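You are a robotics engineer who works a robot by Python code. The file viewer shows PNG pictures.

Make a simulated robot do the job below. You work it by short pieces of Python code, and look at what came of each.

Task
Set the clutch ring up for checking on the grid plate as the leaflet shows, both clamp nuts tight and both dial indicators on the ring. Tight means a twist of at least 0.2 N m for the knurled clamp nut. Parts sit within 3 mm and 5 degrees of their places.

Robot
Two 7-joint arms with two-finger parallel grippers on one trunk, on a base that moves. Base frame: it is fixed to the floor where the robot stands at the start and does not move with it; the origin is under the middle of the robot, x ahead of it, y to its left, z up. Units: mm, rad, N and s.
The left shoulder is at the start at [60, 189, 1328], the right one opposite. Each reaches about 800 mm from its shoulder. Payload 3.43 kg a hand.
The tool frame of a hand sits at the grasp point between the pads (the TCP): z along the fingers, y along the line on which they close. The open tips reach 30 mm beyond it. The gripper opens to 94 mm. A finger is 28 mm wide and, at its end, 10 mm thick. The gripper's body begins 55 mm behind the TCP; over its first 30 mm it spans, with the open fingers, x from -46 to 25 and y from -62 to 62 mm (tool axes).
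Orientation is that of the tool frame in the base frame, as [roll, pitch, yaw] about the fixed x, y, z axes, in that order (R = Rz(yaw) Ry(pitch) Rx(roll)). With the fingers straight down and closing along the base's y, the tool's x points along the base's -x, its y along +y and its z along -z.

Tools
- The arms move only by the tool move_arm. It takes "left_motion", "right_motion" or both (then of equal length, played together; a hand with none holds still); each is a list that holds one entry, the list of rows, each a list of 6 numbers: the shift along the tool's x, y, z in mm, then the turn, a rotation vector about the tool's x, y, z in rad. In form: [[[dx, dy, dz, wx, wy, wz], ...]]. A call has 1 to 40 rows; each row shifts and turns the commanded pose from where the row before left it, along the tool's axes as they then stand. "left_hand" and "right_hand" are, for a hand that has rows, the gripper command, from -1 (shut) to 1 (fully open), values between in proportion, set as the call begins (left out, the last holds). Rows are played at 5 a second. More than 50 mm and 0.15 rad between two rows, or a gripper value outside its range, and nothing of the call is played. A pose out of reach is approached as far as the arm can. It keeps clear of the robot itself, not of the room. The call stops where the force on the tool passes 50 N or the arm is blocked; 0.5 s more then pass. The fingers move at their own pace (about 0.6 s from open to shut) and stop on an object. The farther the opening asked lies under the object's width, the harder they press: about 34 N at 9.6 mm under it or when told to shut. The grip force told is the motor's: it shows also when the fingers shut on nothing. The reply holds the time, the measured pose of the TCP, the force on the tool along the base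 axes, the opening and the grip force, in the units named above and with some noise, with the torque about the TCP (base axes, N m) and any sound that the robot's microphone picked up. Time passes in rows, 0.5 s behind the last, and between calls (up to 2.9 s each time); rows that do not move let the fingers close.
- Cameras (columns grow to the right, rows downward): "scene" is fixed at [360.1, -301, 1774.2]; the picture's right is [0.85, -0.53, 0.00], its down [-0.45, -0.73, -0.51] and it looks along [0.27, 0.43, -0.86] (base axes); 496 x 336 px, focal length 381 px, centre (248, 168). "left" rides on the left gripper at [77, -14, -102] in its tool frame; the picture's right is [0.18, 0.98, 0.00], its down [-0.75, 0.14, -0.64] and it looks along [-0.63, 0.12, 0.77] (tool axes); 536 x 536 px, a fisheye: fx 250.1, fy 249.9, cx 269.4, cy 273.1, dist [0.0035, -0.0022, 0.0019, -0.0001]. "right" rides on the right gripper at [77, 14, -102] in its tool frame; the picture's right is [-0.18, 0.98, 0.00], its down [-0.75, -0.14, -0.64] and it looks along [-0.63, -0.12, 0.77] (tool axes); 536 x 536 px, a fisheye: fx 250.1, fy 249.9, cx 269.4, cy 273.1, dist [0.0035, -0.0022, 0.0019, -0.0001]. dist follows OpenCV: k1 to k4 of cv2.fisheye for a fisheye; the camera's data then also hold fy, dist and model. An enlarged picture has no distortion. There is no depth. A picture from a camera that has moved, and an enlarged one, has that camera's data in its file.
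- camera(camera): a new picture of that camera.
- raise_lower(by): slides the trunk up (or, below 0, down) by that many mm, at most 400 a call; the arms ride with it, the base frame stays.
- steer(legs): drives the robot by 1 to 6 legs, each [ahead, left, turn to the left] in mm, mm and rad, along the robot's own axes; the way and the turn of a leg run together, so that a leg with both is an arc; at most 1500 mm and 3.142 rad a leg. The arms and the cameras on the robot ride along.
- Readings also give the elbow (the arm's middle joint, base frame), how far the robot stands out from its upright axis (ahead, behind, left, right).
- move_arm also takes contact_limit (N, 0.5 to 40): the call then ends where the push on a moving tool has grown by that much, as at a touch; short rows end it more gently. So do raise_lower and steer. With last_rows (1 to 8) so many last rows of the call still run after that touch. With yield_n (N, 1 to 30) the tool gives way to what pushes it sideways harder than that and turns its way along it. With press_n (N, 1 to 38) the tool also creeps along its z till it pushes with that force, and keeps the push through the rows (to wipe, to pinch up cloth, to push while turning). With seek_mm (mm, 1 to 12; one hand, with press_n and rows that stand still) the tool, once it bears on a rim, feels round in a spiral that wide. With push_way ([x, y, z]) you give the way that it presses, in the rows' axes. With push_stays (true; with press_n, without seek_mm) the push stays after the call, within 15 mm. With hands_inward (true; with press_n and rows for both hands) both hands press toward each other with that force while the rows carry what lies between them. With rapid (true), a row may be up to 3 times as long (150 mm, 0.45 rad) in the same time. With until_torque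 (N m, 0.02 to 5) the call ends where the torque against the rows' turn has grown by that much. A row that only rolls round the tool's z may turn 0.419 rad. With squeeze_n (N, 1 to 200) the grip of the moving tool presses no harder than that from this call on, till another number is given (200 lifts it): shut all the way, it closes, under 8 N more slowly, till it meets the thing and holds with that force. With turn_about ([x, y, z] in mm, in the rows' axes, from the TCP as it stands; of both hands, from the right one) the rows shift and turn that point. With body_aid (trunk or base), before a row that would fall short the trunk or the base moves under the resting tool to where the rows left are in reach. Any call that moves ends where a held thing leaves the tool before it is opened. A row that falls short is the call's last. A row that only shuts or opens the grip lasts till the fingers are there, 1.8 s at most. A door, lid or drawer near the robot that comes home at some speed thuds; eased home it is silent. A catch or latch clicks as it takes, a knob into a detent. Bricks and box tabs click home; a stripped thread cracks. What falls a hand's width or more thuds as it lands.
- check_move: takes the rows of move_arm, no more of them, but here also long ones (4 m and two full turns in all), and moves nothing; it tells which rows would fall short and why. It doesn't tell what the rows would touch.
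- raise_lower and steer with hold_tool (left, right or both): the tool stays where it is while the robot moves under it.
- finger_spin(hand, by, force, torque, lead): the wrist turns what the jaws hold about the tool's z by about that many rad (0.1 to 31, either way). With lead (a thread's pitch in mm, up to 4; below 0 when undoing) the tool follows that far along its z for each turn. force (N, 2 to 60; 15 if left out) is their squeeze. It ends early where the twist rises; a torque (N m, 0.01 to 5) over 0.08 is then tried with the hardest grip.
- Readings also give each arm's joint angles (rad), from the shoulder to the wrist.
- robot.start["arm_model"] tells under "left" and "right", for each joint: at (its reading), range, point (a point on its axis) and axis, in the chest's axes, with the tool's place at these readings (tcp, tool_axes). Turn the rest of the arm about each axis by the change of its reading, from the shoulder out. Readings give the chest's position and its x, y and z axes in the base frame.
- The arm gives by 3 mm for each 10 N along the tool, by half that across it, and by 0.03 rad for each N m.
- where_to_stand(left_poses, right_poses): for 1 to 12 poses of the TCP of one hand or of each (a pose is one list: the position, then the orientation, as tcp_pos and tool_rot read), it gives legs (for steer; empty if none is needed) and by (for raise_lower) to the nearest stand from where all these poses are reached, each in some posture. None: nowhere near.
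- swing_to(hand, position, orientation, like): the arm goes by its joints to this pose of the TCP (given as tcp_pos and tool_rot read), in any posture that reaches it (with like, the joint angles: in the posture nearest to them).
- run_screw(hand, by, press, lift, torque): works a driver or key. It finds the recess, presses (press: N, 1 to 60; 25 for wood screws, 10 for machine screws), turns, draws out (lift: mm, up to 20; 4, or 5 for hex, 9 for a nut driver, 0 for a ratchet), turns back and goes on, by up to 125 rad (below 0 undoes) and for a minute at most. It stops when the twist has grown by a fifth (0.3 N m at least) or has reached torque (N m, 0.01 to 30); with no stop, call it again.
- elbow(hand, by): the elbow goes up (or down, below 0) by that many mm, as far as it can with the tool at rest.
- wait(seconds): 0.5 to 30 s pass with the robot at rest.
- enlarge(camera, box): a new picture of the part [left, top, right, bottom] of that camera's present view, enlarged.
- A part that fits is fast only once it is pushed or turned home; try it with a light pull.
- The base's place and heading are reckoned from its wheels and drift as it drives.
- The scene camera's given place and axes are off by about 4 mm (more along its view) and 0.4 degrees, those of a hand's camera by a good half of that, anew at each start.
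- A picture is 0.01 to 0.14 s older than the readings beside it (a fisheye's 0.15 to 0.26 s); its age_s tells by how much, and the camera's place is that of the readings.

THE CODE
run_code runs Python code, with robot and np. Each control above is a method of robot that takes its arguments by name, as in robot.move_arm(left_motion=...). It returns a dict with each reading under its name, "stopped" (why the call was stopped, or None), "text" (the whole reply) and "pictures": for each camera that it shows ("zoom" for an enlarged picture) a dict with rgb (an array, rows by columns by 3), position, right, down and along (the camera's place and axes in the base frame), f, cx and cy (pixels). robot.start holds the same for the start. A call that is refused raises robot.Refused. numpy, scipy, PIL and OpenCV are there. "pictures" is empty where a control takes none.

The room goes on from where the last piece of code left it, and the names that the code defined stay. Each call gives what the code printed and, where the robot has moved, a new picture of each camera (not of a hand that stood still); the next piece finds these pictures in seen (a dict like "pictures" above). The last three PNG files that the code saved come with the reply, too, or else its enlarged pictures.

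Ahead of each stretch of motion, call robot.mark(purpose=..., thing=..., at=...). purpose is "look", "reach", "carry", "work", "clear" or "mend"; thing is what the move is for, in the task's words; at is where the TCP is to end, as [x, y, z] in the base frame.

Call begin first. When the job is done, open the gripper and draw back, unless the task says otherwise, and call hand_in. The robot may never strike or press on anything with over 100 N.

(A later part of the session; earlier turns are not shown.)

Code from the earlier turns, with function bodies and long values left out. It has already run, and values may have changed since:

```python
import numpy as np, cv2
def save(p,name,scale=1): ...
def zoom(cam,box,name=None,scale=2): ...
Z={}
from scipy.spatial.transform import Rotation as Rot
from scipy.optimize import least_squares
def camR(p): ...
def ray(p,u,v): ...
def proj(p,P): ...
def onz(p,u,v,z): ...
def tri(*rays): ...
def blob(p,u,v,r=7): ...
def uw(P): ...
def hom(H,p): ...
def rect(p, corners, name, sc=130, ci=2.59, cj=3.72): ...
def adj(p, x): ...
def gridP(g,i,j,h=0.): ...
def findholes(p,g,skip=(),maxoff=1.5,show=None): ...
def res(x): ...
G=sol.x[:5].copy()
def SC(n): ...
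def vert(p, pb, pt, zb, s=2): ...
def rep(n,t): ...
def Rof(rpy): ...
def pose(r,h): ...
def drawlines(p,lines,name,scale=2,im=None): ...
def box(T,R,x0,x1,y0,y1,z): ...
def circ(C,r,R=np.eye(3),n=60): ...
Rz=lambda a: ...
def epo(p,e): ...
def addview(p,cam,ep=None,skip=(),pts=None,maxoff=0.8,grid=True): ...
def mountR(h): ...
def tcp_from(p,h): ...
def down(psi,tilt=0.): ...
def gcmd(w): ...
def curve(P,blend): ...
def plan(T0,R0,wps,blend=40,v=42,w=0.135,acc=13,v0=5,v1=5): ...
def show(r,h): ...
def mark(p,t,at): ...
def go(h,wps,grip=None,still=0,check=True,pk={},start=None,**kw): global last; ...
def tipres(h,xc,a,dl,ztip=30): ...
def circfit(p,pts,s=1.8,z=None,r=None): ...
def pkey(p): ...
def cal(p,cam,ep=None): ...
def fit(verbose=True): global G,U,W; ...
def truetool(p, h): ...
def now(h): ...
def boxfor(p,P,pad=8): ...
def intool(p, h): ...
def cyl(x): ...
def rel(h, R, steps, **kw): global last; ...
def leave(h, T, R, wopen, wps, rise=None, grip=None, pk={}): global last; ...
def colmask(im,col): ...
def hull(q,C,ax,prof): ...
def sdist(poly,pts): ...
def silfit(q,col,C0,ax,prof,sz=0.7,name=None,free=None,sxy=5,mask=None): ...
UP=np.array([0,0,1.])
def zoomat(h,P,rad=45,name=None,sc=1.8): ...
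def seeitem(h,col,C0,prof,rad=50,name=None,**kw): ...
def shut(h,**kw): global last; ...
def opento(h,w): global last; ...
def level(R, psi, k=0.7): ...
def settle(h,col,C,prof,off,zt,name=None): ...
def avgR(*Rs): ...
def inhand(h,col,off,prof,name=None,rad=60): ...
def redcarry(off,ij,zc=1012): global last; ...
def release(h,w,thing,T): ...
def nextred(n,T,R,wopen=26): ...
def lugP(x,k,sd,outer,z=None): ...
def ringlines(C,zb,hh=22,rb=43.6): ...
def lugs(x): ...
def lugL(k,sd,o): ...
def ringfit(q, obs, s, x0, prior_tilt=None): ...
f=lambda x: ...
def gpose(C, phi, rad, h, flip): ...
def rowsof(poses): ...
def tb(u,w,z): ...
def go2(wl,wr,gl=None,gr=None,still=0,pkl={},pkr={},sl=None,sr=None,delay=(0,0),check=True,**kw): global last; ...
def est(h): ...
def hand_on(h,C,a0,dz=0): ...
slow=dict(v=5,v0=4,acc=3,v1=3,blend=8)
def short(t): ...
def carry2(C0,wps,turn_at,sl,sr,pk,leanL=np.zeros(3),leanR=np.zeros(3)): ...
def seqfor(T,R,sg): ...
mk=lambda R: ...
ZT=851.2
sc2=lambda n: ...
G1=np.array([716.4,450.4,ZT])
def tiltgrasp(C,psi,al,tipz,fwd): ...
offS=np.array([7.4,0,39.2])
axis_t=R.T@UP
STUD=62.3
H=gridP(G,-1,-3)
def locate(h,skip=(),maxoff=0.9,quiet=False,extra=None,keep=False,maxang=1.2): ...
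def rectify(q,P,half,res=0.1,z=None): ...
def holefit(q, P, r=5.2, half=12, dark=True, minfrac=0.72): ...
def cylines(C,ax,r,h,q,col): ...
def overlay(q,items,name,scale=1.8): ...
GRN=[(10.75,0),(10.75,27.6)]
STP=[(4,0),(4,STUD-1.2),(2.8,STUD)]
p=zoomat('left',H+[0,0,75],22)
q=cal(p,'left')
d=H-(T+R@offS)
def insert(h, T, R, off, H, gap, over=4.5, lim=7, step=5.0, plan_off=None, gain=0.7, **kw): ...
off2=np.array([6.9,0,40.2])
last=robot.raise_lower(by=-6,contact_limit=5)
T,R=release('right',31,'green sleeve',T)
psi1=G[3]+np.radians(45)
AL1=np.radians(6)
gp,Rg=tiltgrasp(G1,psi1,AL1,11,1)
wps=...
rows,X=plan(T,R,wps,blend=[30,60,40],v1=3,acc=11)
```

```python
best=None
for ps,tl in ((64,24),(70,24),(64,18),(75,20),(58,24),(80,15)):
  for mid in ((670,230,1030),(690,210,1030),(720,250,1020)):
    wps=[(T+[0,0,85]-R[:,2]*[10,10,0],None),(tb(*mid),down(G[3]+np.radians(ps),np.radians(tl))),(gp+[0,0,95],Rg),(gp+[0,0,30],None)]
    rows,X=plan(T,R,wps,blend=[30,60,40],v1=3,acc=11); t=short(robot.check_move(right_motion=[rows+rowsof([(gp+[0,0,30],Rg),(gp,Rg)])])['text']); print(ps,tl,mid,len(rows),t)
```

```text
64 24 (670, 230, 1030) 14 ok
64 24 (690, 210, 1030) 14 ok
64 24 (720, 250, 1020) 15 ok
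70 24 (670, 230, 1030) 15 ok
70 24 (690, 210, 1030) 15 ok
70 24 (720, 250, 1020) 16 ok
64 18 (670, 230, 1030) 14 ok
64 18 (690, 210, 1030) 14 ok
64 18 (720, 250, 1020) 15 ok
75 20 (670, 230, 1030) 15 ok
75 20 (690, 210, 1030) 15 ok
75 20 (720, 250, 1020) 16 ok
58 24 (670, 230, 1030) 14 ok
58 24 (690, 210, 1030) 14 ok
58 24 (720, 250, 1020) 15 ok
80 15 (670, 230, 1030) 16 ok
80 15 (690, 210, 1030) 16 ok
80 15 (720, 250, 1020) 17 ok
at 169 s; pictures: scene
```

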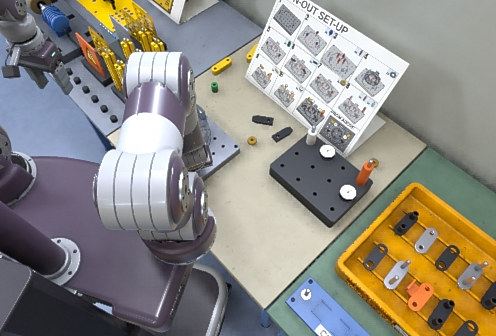

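```python
mark('reach','green sleeve',gp)
wps=[(T+[0,0,85]-R[:,2]*[10,10,0],None),(tb(670,230,1030),down(G[3]+np.radians(67),np.radians(21))),(gp+[0,0,95],Rg),(gp+[0,0,30],None)]
T,R=go('right',wps,start=(T,R),pk=dict(blend=[30,60,40],v1=3,acc=11),still=2)
print('err',T-gp-[0,0,30],Rot.from_matrix(Rg.T@R).as_rotvec()*1000,last['right_joint angles'])
T,R=locate('right')
GRN=[(10.3,0),(10.3,27.6)]
x,off,u=seeitem('right','green',G1,GRN,rad=45,sz=0.05,name='a.png')
assert np.linalg.norm(x[:2]-G1[:2])<4
gp,Rg=tiltgrasp(np.r_[x[:2],ZT],psi1,AL1,11,1)
T,R=go('right',[(gp+[0,0,20],avgR(R,Rg,Rg)),(gp,None)],start=(T,R),grip=36,pk=slow,still=1,contact_limit=5)
T,R=locate('right'); print('err',T-gp)
x,off,u=seeitem('right','green',G1,GRN,rad=50,sz=0.03,name='b.png')
```

```text
t=172.7 right T=[714.58 448.53 923.76] uw=[783.26 313.52 923.76] psi=0.9635 z=[0.0567, 0.0889, -0.9944] F=[-0.5, 0.7, -0.2] M=[0.01, -0.02, -0.01] w=31.2 gf=0.0 chest=1218.2 stop=None
    ["right joints allow a turn about the tool's z of: [2.967, -2.967]"]
err [-0.61 -0.12  1.73] [-3.98 -0.9   2.13] [-0.257, 1.403, -0.276, 1.168, 0.003, 0.738, 0.005]
holes [(1, 3), (2, 2), (2, 3)] max mm 0.07 dv [-0.37 -1.82 -0.48] [ 0.56 -0.72 -1.84] T [713.71 447.03 922.74] z [0.0576, 0.0873, -0.9945] psi 0.9643
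item [714.94 449.77 852.85] in tool [ 4.38  0.38 69.82] fit 0.58 0.54
t=174.6 right T=[715.96 448.06 891.91] uw=[784.54 312.81 891.91] psi=0.9620 z=[0.0568, 0.0881, -0.9945] F=[-0.5, -0.6, 0.7] M=[0.0, -0.02, -0.01] w=35.8 gf=0.1 chest=1218.2 stop=None
    ["right joints allow a turn about the tool's z of: [2.967, -2.967]"]
holes [(2, 2), (2, 3)] max mm 0.02 dv [-0.37  1.01  0.55] [-0.95 -0.14  0.41] T [717.08 448.62 892.33] z [0.0573, 0.0889, -0.9944] psi 0.9616
err [3.36 0.6  0.29]
item [715.39 449.94 852.14] in tool [ 4.13  2.   39.98] fit 0.55 0.42
at 175 s; pictures: scene, right, a.png, b.png
```

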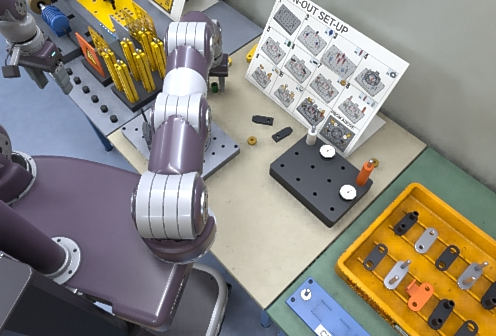

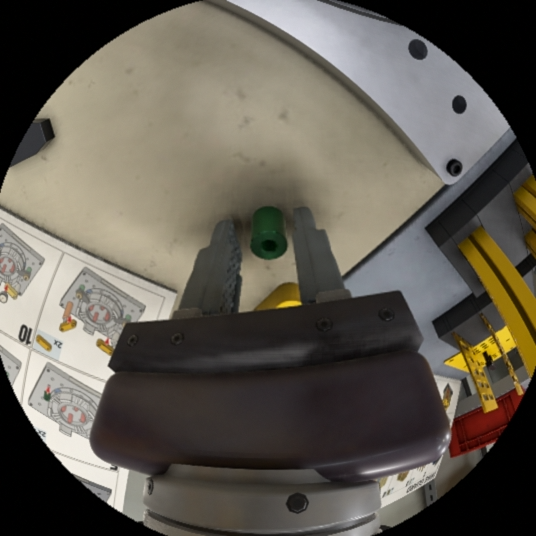

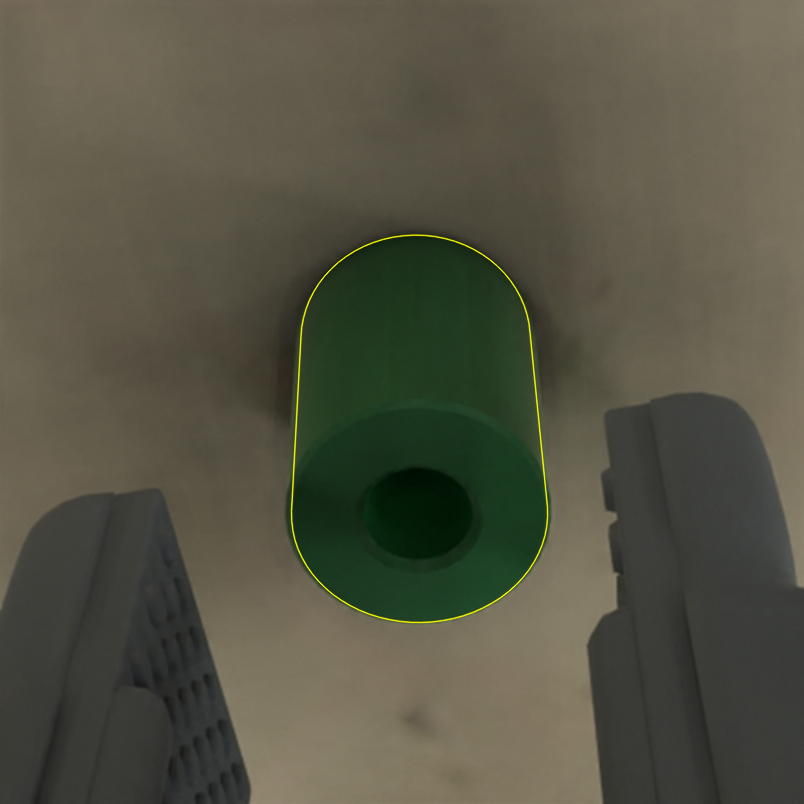

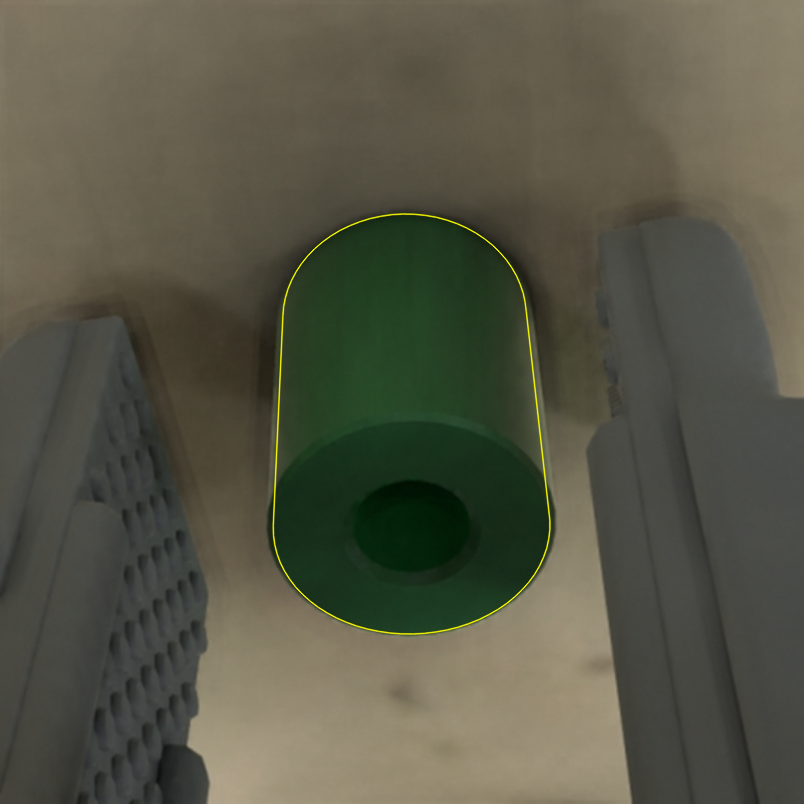

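```python
R0=R.copy()
last=robot.move_arm(right_motion=[[[0,1.0,0,0,0,0]]],right_hand=-1); show(last,'right')
T,R=est('right'); R=avgR(R,R0); offS=np.array([3.65,0,40.9]); axis_t=R.T@UP
H=gridP(G,-1,3); Rp=down(G[3]+np.radians(100),AL1); seatT=H-Rp@offS; hov=seatT+[0,0,STUD+9]
mark('carry','green sleeve',seatT)
wps=[(np.r_[T[:2]+[-6,-6],1015],None),(np.r_[hov[:2],1022],Rp),(hov,None)]
T,R=go('right',wps,start=(T,R),pk=dict(blend=[50,30],v0=3,acc=10,v1=3),still=3)
T,R=locate('right'); print('err',T-hov,Rot.from_matrix(Rp.T@R).as_rotvec()*1000,last['right_joint angles']); locate('left',quiet=True)
GRN=[(10.75,0),(10.75,27.6)]
for q,nm in ((cal(zoom('right',[205,150,335,280]),'right'),'a.png'),(cal(zoomat('left',H+[0,0,72],35),'left'),'b.png')):
    overlay(q,[(H,UP,STP,(255,0,0)),(T+R@offS,R@axis_t,GRN,(255,255,0))],nm)
print('sleeve bottom - stud top',T+R@offS-H-[0,0,STUD])
```

```text
t=175.2 right T=[715.85 448.35 891.92] uw=[784.49 313.12 891.92] psi=0.9620 z=[0.0567, 0.0869, -0.9946] F=[0.3, -0.6, 1.0] M=[-0.02, -0.01, -0.02] w=20.2 gf=34.2 chest=1218.2 stop=None
    ["right joints allow a turn about the tool's z of: [2.967, -2.967]"]
t=179.3 right T=[475.03 431.88 988.18] uw=[544.6  339.98 988.18] psi=1.9276 z=[-0.031, 0.0983, -0.9947] F=[-0.6, 0.0, 0.0] M=[0.01, -0.01, 0.04] w=20.2 gf=34.2 chest=1218.6 stop=None
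    ["right joints allow a turn about the tool's z of: [3.665, -2.269]"]
holes [(-2, 3), (0, 3)] max mm 0.03 dv [-0.3   0.23 -0.37] [-0.09 -0.01 -1.22] T [475.36 431.84 988.61] z [-0.0302, 0.0986, -0.9947] psi 1.9285
err [-1.94 -0.7   0.09] [ 5.85  1.61 -3.97] [-0.658, 0.908, -0.117, 1.787, 0.112, 0.473, -0.654]
sleeve bottom - stud top [-1.68 -0.67  9.09]
at 179 s; pictures: scene, right, a.png, b.png
```

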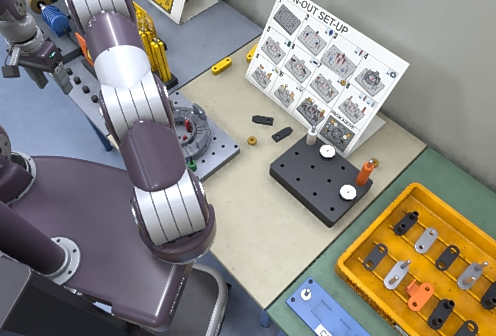

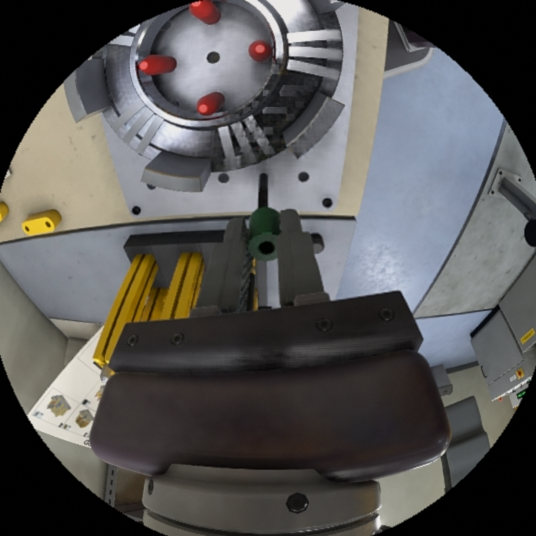

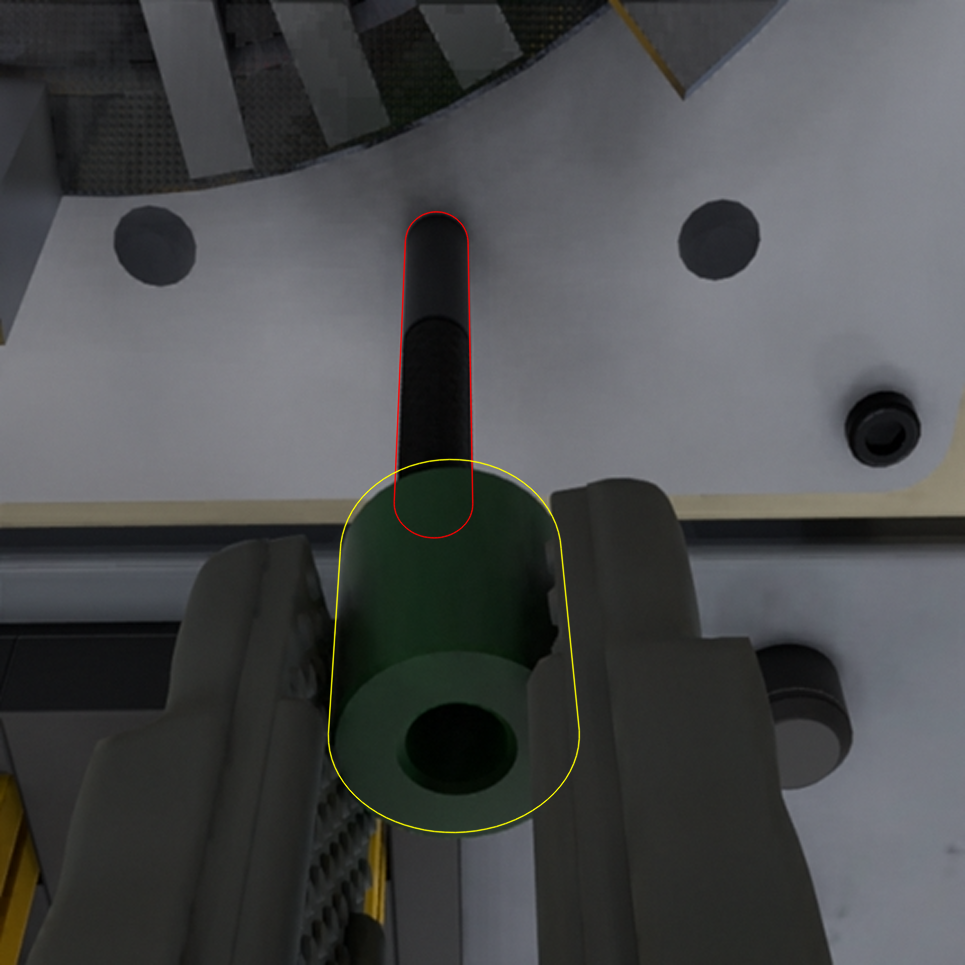

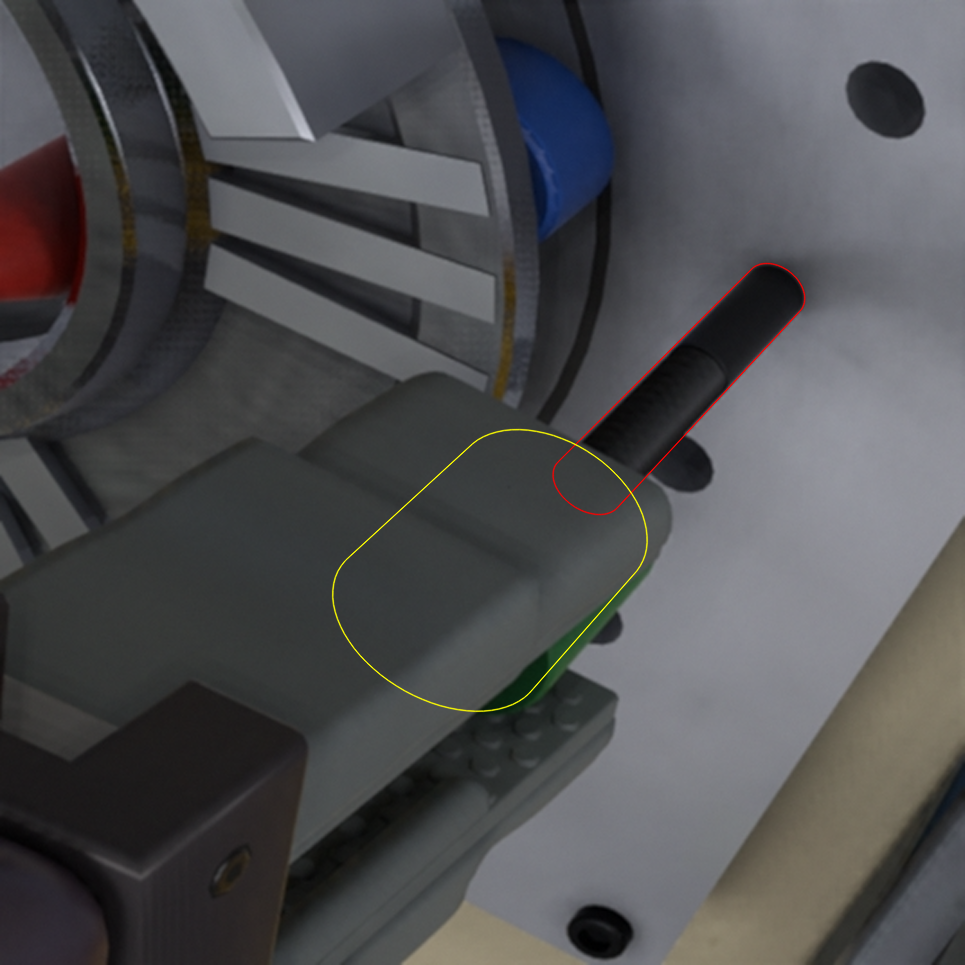

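```python
off2=np.array([2.35,0,41.7])
T,R,e=insert('right',T,R,off2,H,gap=8.5,plan_off=offS,lim=6)
Z['s1']=zoom('right',[205,150,335,280],'a.png',1.8)
```

```text
to seat [  2.16  -0.62 -70.73]
t=183.9 right T=[477.7  430.38 916.91] uw=[546.96 338.02 916.91] psi=1.9291 z=[-0.0321, 0.0996, -0.9945] F=[-0.7, 1.3, -0.5] M=[0.04, 0.01, 0.01] w=20.2 gf=33.6 chest=1218.5 stop=stopped in row 20 (right hand): the force on the tool changed by as much as was asked; the commanded pose now lies on the row's line, as far along as the tool got
    ["right joints allow a turn about the tool's z of: [3.665, -2.269]", "stopped in row 20 (right hand): the force on the tool changed by as much as was asked; the commanded pose now lies on the row's line, as far along as the tool got"]
holes [] max mm 0.00 dv [0. 0. 0.] [0. 0. 0.] T [477.7  430.38 916.91] z [-0.0321, 0.0996, -0.9945] psi 1.9291
seat error [ 0.11 -0.8  -0.97]
at 184 s; pictures: scene, right, a.png
```

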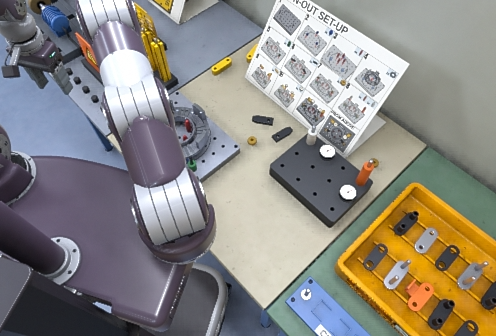

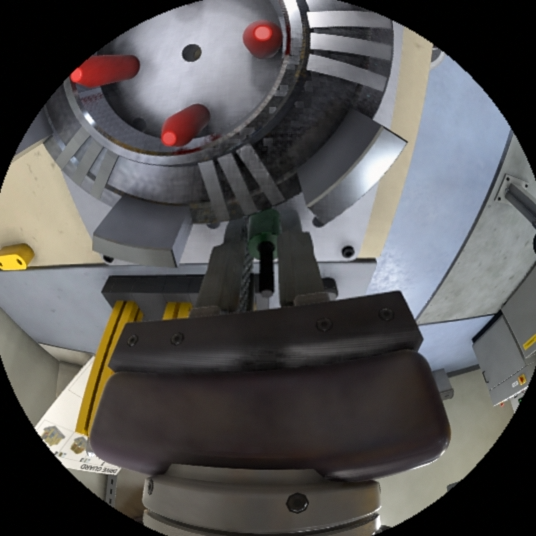

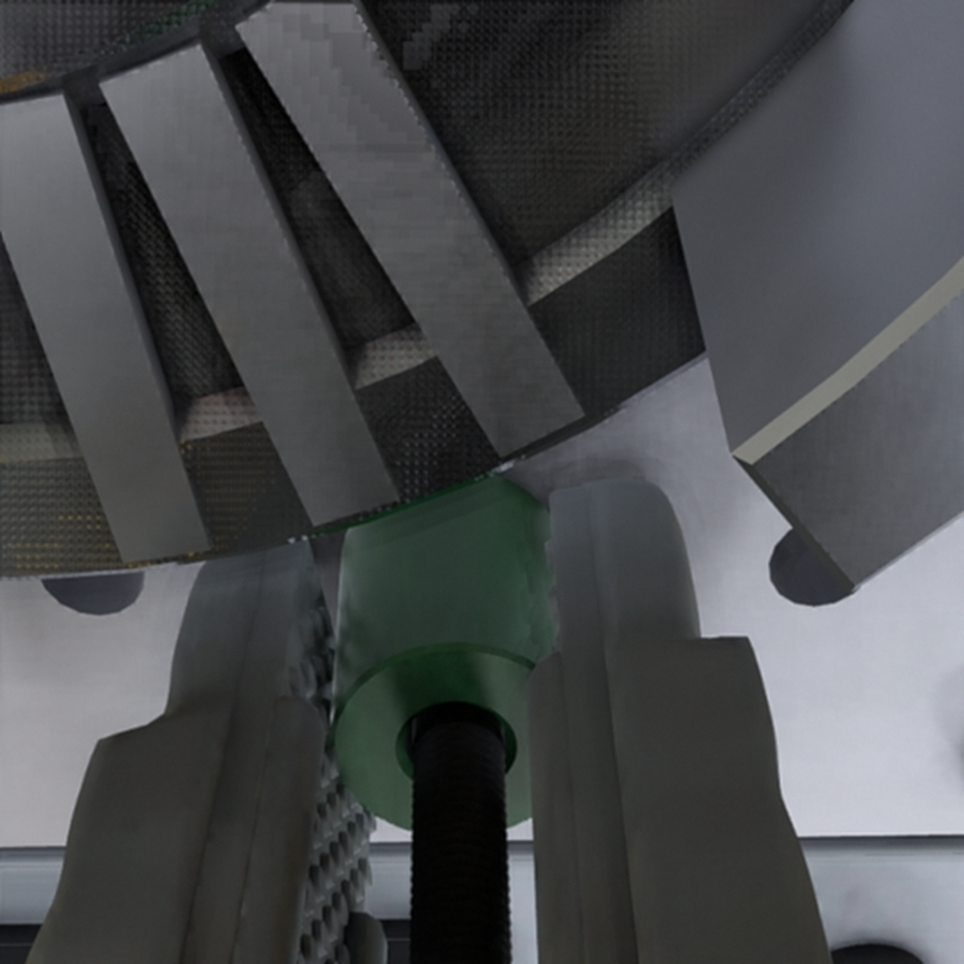

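```python
qs=cal(Z['str'],'scene'); ZS=861.2
def strapfit(q,pts,z,s,x0,shape=None):
    # pts: hole, tail left, tail right, shoulder left, shoulder right, tip left, tip right (None if hidden)
    def model(x):
        t,hw,sh,tp,tw=shape if shape is not None else x[3:]
        L=np.array([[0,0],[-t,hw],[-t,-hw],[sh,hw],[sh,-hw],[tp,tw],[tp,-tw]]); return np.c_[x[:2]+L@Rz(x[2])[:2,:2].T,np.full(7,z)]
    f=lambda x: np.concatenate([proj(q,P)-(np.array(px)+.5)/s for P,px in zip(model(x),pts) if px is not None])
    o=least_squares(f,x0,x_scale='jac'); print('strap',o.x,'dir %.2f'%np.degrees(o.x[2]-G[3]),'max px %.1f'%np.abs(o.fun).max()); return o.x
S1=strapfit(qs,[(418,185),(466,232),(482,156),(268,201),(288,126),(213,175),(222,131)],ZS,2,[788,255,2.3,13,12,38,50,7])
S2=strapfit(qs,[(532,379),(456,374),(514,441),(615,283),(680,343),(680,264),(714,300)],ZS,2,[778,193,0,13,12,38,50,7])
SH=(S1[3:]+S2[3:])/2
T,R=opento('right',32); T,R=est('right')
mark('clear','green sleeve',T+[0,0,70])
psi=S1[2]; gp=np.r_[S1[:2]+4*np.array([np.cos(psi),np.sin(psi)]),ZT+32.2]; hov=gp+[0,0,26]
mark('reach','clamp strap',gp)
T,R=go('right',[(np.r_[T[:2],1008],None),(np.r_[gp[:2],1000],down(psi)),(hov,None)],start=(T,R),pk=dict(blend=[35,60],v1=3,acc=11),still=2)
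print('err',T-hov,Rot.from_matrix(down(psi).T@R).as_rotvec()*1000,last['right_joint angles'])
T,R=locate('right')
Z['st']=zoom('right',[205,140,335,290],'a.png',1.8)
```

```text
strap [787.32 255.07   2.37  13.82  11.78  34.67  49.77   6.82] dir 125.32 max px 0.5
strap [777.41 192.61   0.04  14.02  11.62  34.33  49.6    6.56] dir -8.22 max px 1.6
t=184.4 right T=[476.47 430.49 917.02] uw=[545.77 338.35 917.02] psi=1.9290 z=[-0.0315, 0.0987, -0.9946] F=[0.3, -0.6, -0.5] M=[-0.02, -0.02, 0.02] w=32.4 gf=0.0 chest=1218.6 stop=None
    ["right joints allow a turn about the tool's z of: [3.665, -2.269]"]
t=188.7 right T=[784.59 259.41 909.05] uw=[818.34 114.93 909.05] psi=2.3672 z=[0.0002, -0.0038, -1.0] F=[-0.2, 0.2, 1.2] M=[0.01, -0.01, -0.01] w=32.4 gf=0.2 chest=1219.1 stop=None
    ["right joints allow a turn about the tool's z of: [4.712, -1.222]"]
err [ 0.13  1.54 -0.35] [-2.57  2.81 -0.2 ] [0.093, 1.136, -0.026, 1.459, -0.003, 0.571, -1.744]
holes [(0, -3), (1, -3), (2, -3)] max mm 0.10 dv [ 0.2   0.25 -0.46] [-0.44  0.8   0.11] T [784.37 259.19 909.59] z [-0.0006, -0.0038, -1.0] psi 2.3676
at 189 s; pictures: scene, right, a.png
```

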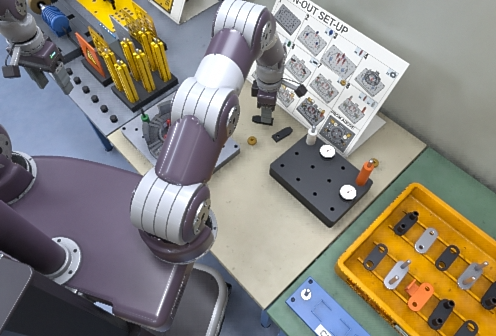

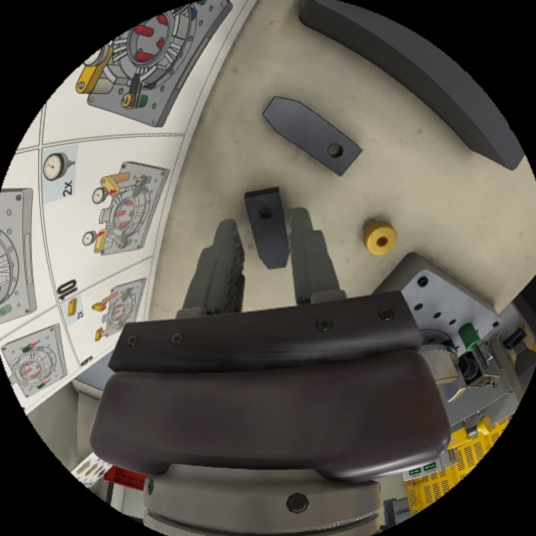

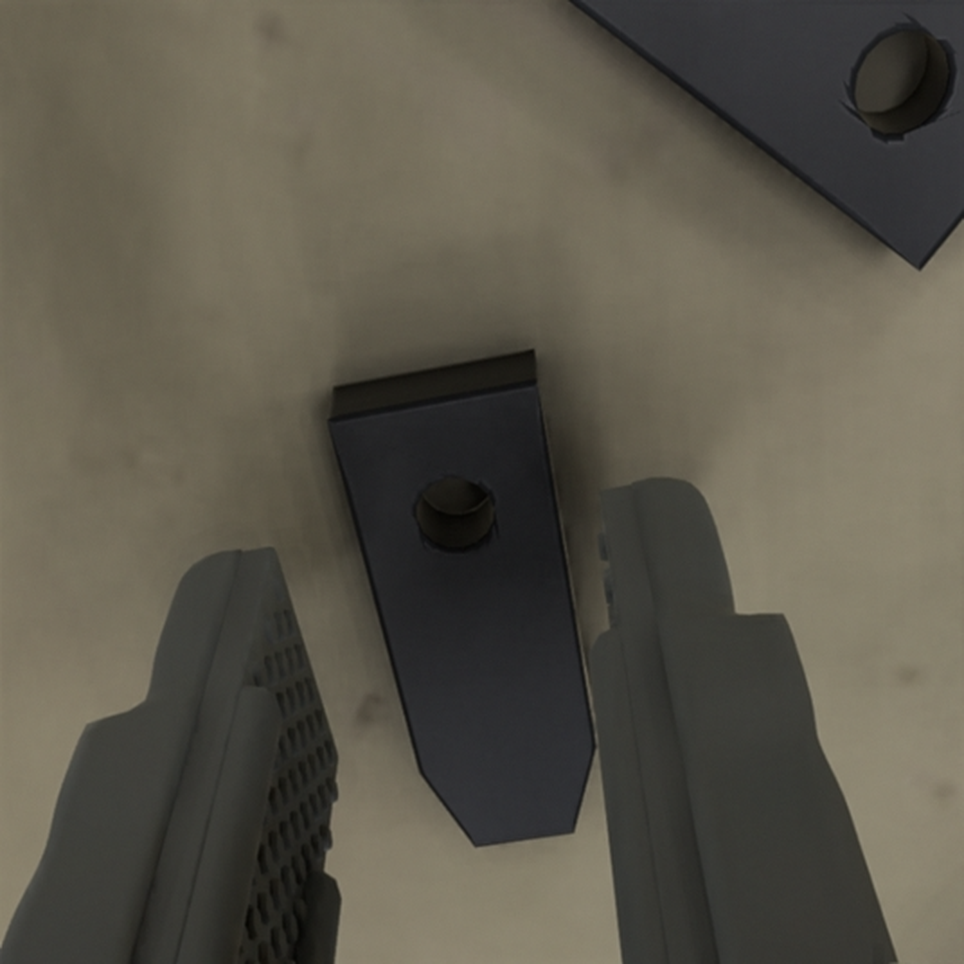

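```python
S1=strapfit(cal(Z['st'],'right'),[(455,512),(537,383),(329,421),(595,745),(421,770),(573,832),(475,845)],ZS,1.8,S1); SH=S1[3:]
qs2=cal(Z['st'],'right'); print('thickness',vert(qs2,(329.5,421.5),(334.5,387.5),ZS,1.8),vert(qs2,(537.5,383.5),(535.5,350.5),ZS,1.8))
psi=S1[2]; gp=np.r_[S1[:2]+4*np.array([np.cos(psi),np.sin(psi)]),ZT+32.4]
T,R=go('right',[(gp+[0,0,18],level(R,psi)),(gp,None)],start=(T,R),grip=38,pk=slow,still=1,contact_limit=5)
T,R=locate('right'); print('err',T-gp)
Z['st']=zoom('right',[205,160,335,300],'a.png',1.8)
```

```text
strap [788.03 254.99   2.37  13.29  11.67  35.54  49.41   6.83] dir 125.21 max px 0.5
thickness (array([805.72, 254.03, 861.2 ]), np.float64(-9.75175427426268), np.float64(0.09260486197444814)) (array([789.33, 237.31, 861.2 ]), np.float64(-9.900052880654016), np.float64(0.0501367256841752))
t=190.3 right T=[786.17 256.68 883.98] uw=[819.4  111.96 883.98] psi=2.3669 z=[-0.0012, -0.0043, -1.0] F=[-0.3, 0.0, -0.4] M=[-0.01, 0.03, 0.04] w=38.3 gf=0.0 chest=1219.1 stop=None
    ["right joints allow a turn about the tool's z of: [4.712, -1.222]"]
holes [(0, -3), (1, -3), (2, -3)] max mm 0.06 dv [ 1.25  1.09 -0.57] [-0.64  0.45 -0.4 ] T [784.79 256.37 885.17] z [-0.0017, -0.0038, -1.0] psi 2.3675
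err [-0.39 -1.42  1.57]
at 190 s; pictures: scene, right, a.png
```

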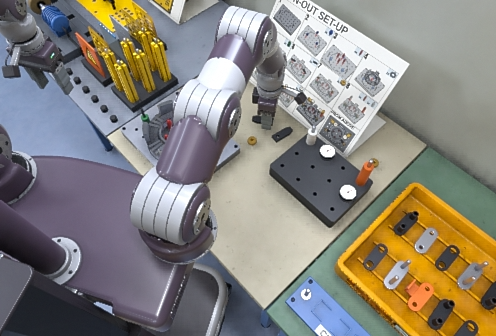

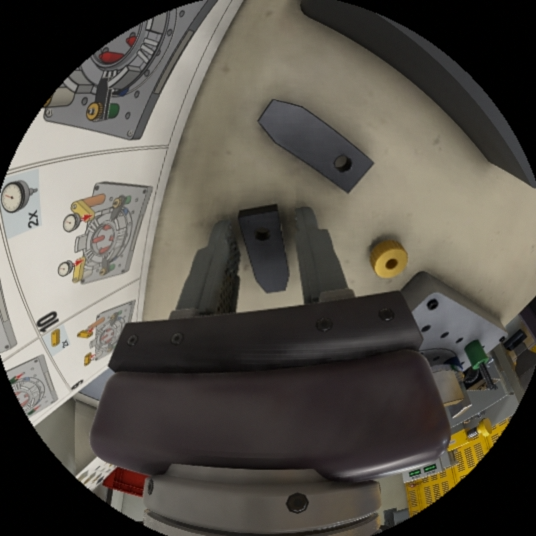

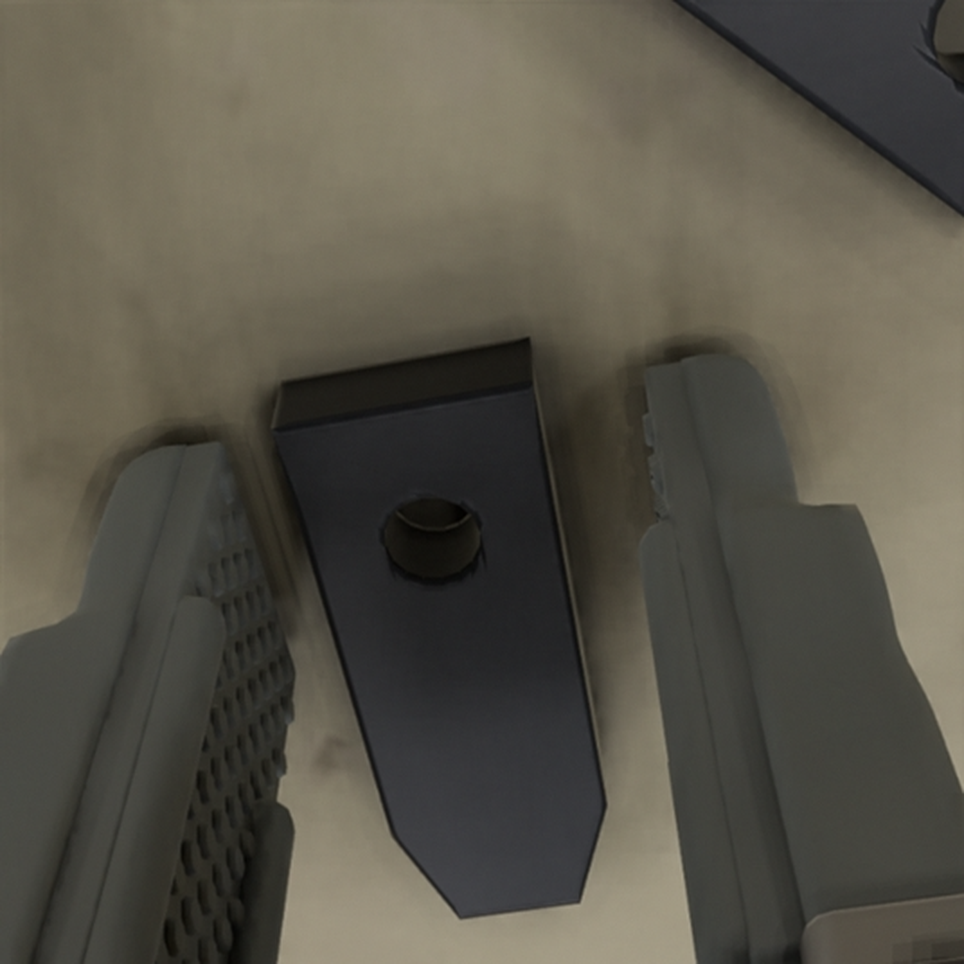

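```python
def strap6(q,pts,s,x0):
    # full pose of a strap's top face: hole centre, rotation vector (x along the strap, z up)
    t,hw,sh,tp,tw=SH; L=np.array([[0,0,0],[-t,hw,0],[-t,-hw,0],[sh,hw,0],[sh,-hw,0],[tp,tw,0],[tp,-tw,0]])
    C0,M0=x0
    f=lambda x: np.r_[np.concatenate([proj(q,x[:3]+(M0@Rot.from_rotvec(x[3:]).as_matrix())@l)-(np.array(px)+.5)/s for l,px in zip(L,pts) if px is not None]),x[3:5]/0.02]
    o=least_squares(f,np.r_[C0,0,0,0],x_scale='jac'); print('strap hole',o.x[:3],'turn',o.x[3:]*1000,'max px %.1f'%np.abs(o.fun[:-2]).max()); return o.x[:3],M0@Rot.from_rotvec(o.x[3:]).as_matrix()
FLIP=np.diag([-1.,1,-1])
c,M=strap6(intool(Z['st'],'right'),[(433,540),(532,385),(272,432),(606,804),(394,837),(580,902),(461,918)],1.8,(np.array([4,0,23.]),FLIP))
R0=R.copy(); dz=float(np.clip(c[2]-22.3,0,1.5))
last=robot.move_arm(right_motion=[[[0,float(c[1])*0.5,dz,0,0,0]]],right_hand=gcmd(31)); show(last,'right')
T,R=shut('right'); T,R=est('right'); R=avgR(R,R0)
offS=np.array([c[0],0,c[2]-dz+9.9])
SLV=27.7
H=gridP(G,-1,-3,SLV); psiR=G[3]+np.arctan2(3,1); Rp=down(psiR); seatT=H-Rp@offS; hov=seatT+[0,0,STUD-SLV+9]
mark('carry','clamp strap',seatT)
wps=[(np.r_[T[:2],1000],None),(np.r_[hov[:2],1012],Rp),(hov,None)]
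T,R=go('right',wps,start=(T,R),pk=dict(blend=[60,28],v0=3,acc=10,v1=3),still=3)
T,R=locate('right'); print('err',T-hov,Rot.from_matrix(Rp.T@R).as_rotvec()*1000,last['right_joint angles'])
Z['st']=zoom('right',[205,160,335,300],'a.png',1.8)
```

```text
strap hole [ 4.27 -1.58 22.63] turn [-11.8    4.97   0.29] max px 0.9
t=190.9 right T=[785.94 256.73 883.3 ] uw=[819.18 112.05 883.3 ] psi=2.3682 z=[0.0023, 0.0016, -1.0] F=[-0.4, -0.1, 0.0] M=[-0.02, -0.01, 0.01] w=31.6 gf=0.0 chest=1219.1 stop=None
    ["right joints allow a turn about the tool's z of: [4.712, -1.222]"]
t=191.5 right T=[786.04 256.58 883.32] uw=[819.25 111.89 883.32] psi=2.3683 z=[0.0014, 0.0012, -1.0] F=[-0.5, -0.7, 0.0] M=[0.03, 0.01, -0.02] w=23.7 gf=34.1 chest=1219.1 stop=None
    ["right joints allow a turn about the tool's z of: [4.712, -1.222]"]
t=195.0 right T=[514.9  227.34 978.75] uw=[547.25 131.61 978.75] psi=1.4254 z=[0.0005, -0.0008, -1.0] F=[0.9, 0.4, -0.6] M=[-0.02, -0.01, 0.01] w=23.8 gf=33.8 chest=1219.8 stop=None
    ["right joints allow a turn about the tool's z of: [3.316, -2.793]"]
holes [(-2, -3), (-2, -2), (0, -3), (1, -3), (2, -3), (2, -2)] max mm 0.04 dv [-0.03  0.52 -1.61] [-1.35 -1.37  0.72] T [514.93 226.81 980.43] z [0.0014, 0.0003, -1.0] psi 1.4240
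err [-1.32  1.66  0.77] [ 1.39 -0.5   4.85] [-0.403, 0.538, 0.195, 2.321, -0.007, 0.084, -0.298]
at 195 s; pictures: scene, right, a.png
```

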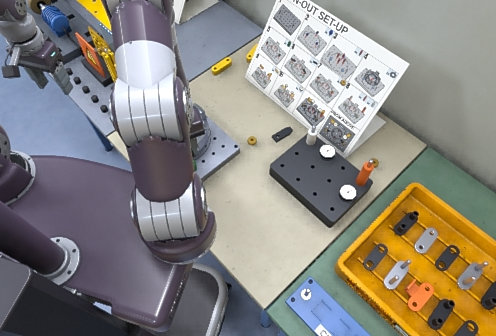

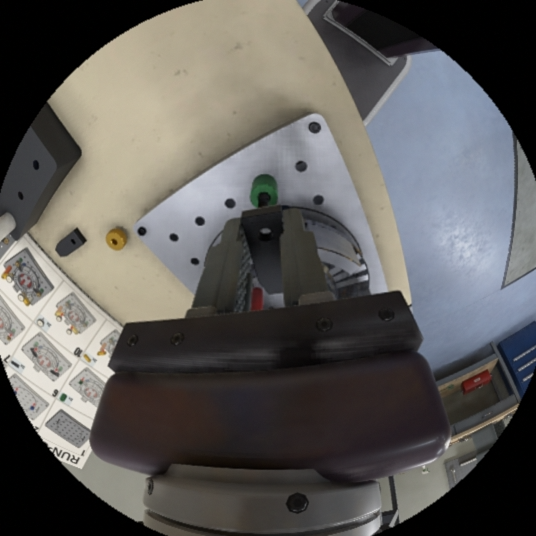

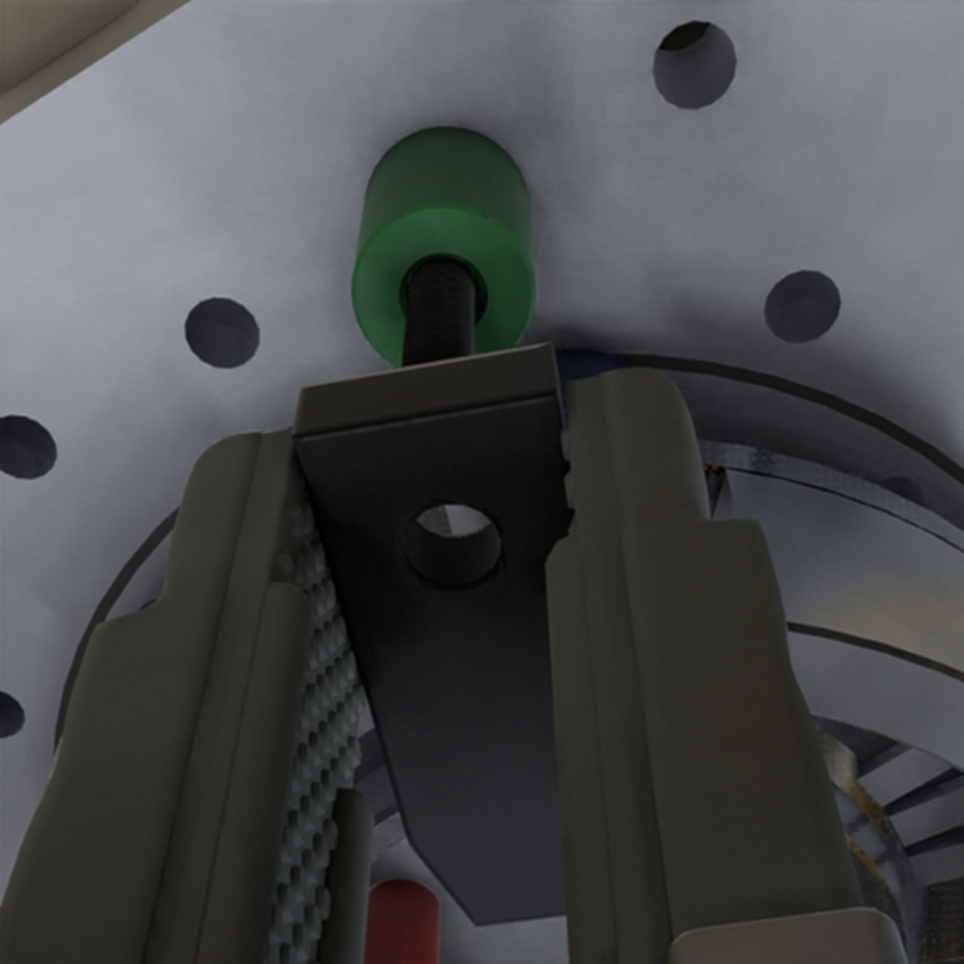

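```python
c,M=strap6(intool(Z['st'],'right'),[(454,546),(559,393),(294,436),None,(411,842),None,(476,925)],1.8,(np.array([4,0,23.]),FLIP))
off2=(c+[0,0,9.9]+offS)/2; print(off2,offS)
T,R,e=insert('right',T,R,off2,H,gap=9.5,plan_off=offS,lim=6)
Z['st']=zoom('right',[205,160,335,300],'a.png',1.8)
```

```text
strap hole [ 4.41  0.58 20.57] turn [ 4.5  12.46 -6.03] max px 0.8
[ 4.34  0.29 31.34] [ 4.27  0.   32.2 ]
to seat [  1.59  -1.64 -45.23]
t=196.7 right T=[517.73 226.28 969.94] uw=[549.85 130.06 969.94] psi=1.4236 z=[0.0005, -0.0009, -1.0] F=[-1.2, -0.2, -0.8] M=[-0.05, -0.01, 0.01] w=23.8 gf=34.1 chest=1219.7 stop=stopped in row 6 (right hand): the force on the tool changed by as much as was asked; the commanded pose now lies on the row's line, as far along as the tool got
    ["right joints allow a turn about the tool's z of: [3.665, -2.793]", "stopped in row 6 (right hand): the force on the tool changed by as much as was asked; the commanded pose now lies on the row's line, as far along as the tool got"]
holes [(-2, -3), (-2, -2), (0, -3), (1, -3), (2, -3), (2, -2)] max mm 0.02 dv [ 1.26  0.47 -1.49] [-1.06  0.95 -0.28] T [516.27 226.28 971.47] z [0.0003, 0.0002, -1.0] psi 1.4244
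seat error [-0.29  1.11 36.27]
at 197 s; pictures: scene, right, a.png
```

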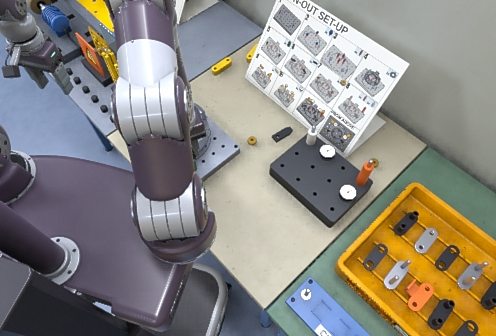

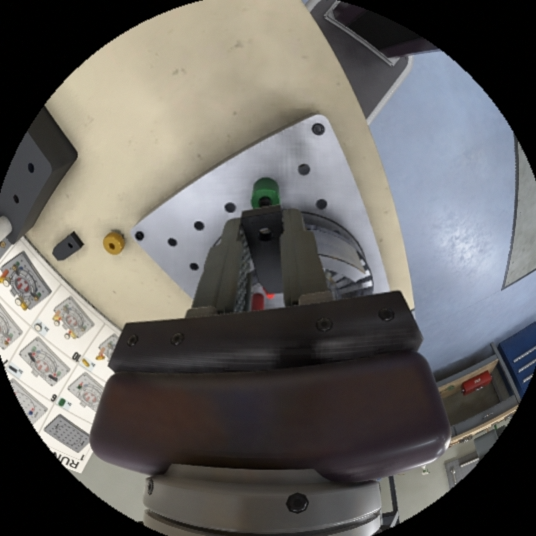

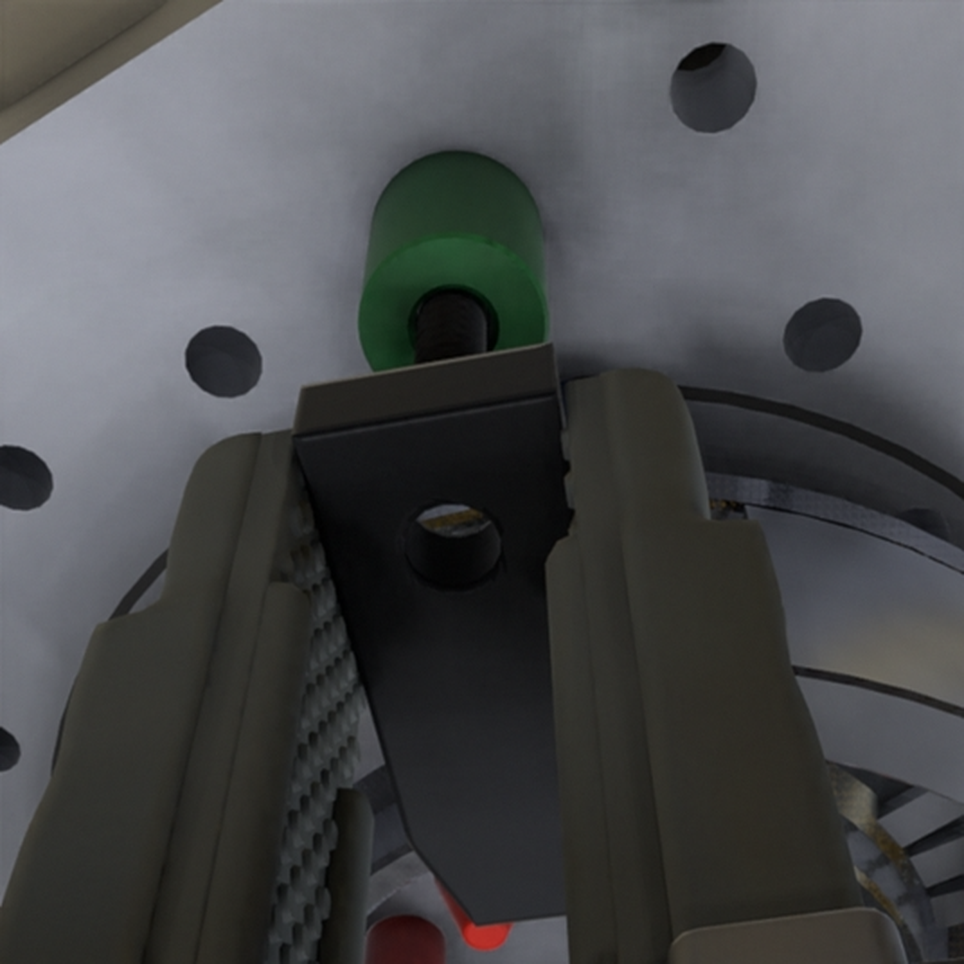

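```python
off2=np.array([3.7,0.1,32.6]); e=T+R@off2-H; print(e)
d=-e.copy(); d[2]=0
T,R=rel('right',R,[d*0.5,d*0.5]+[[0,0,0]]*4,press_n=4)
T,R=locate('right'); e=T+R@off2-H; print('seat error',e)
if e[2]<32.5:
    n=int((e[2]-2)/5)
    T,R=rel('right',R,[[0,0,-(e[2]-2)/n]]*n+[[0,0,-2],[0,0,-2],[0,0,-1.5]],contact_limit=6)
    T,R=locate('right'); e=T+R@off2-H; print('seat error',e)
Z['st']=zoom('right',[205,160,335,300],'a.png',1.8)
```

```text
[-0.01  1.71 35.01]
t=198.4 right T=[516.94 224.39 966.94] uw=[548.73 128.34 966.94] psi=1.4238 z=[-0.0003, 0.002, -1.0] F=[0.0, -0.6, -1.3] M=[-0.05, -0.04, 0.01] w=23.8 gf=34.6 chest=1219.8 stop=None
    ["right joints allow a turn about the tool's z of: [6.109, -5.411]"]
holes [(-2, -3), (-2, -2), (0, -3), (1, -3), (2, -3), (2, -2)] max mm 0.02 dv [ 0.25 -0.35 -0.09] [ 0.12 -0.01 -0.87] T [516.6  224.15 966.78] z [0.0002, 0.0017, -1.0] psi 1.4245
seat error [ 0.32 -0.36 30.31]
t=200.5 right T=[517.06 223.69 937.65] uw=[548.73 127.62 937.65] psi=1.4227 z=[0.001, 0.0003, -1.0] F=[-0.7, -0.3, -0.2] M=[-0.04, 0.03, 0.0] w=23.8 gf=34.0 chest=1219.7 stop=stopped in row 7 (right hand): the force on the tool changed by as much as was asked; the commanded pose now lies on the row's line, as far along as the tool got
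    ["right joints allow a turn about the tool's z of: [6.109, -5.411]", "stopped in row 7 (right hand): the force on the tool changed by as much as was asked; the commanded pose now lies on the row's line, as far along as the tool got"]
holes [(-2, -3), (-2, -2), (1, -3), (2, -3), (2, -2)] max mm 0.01 dv [ 0.34 -0.3   0.11] [ 0.    1.   -1.04] T [516.57 223.69 937.37] z [0.001, 0.0003, -1.0] psi 1.4241
seat error [ 0.31 -0.87  0.91]
at 201 s; pictures: scene, right, a.png
```

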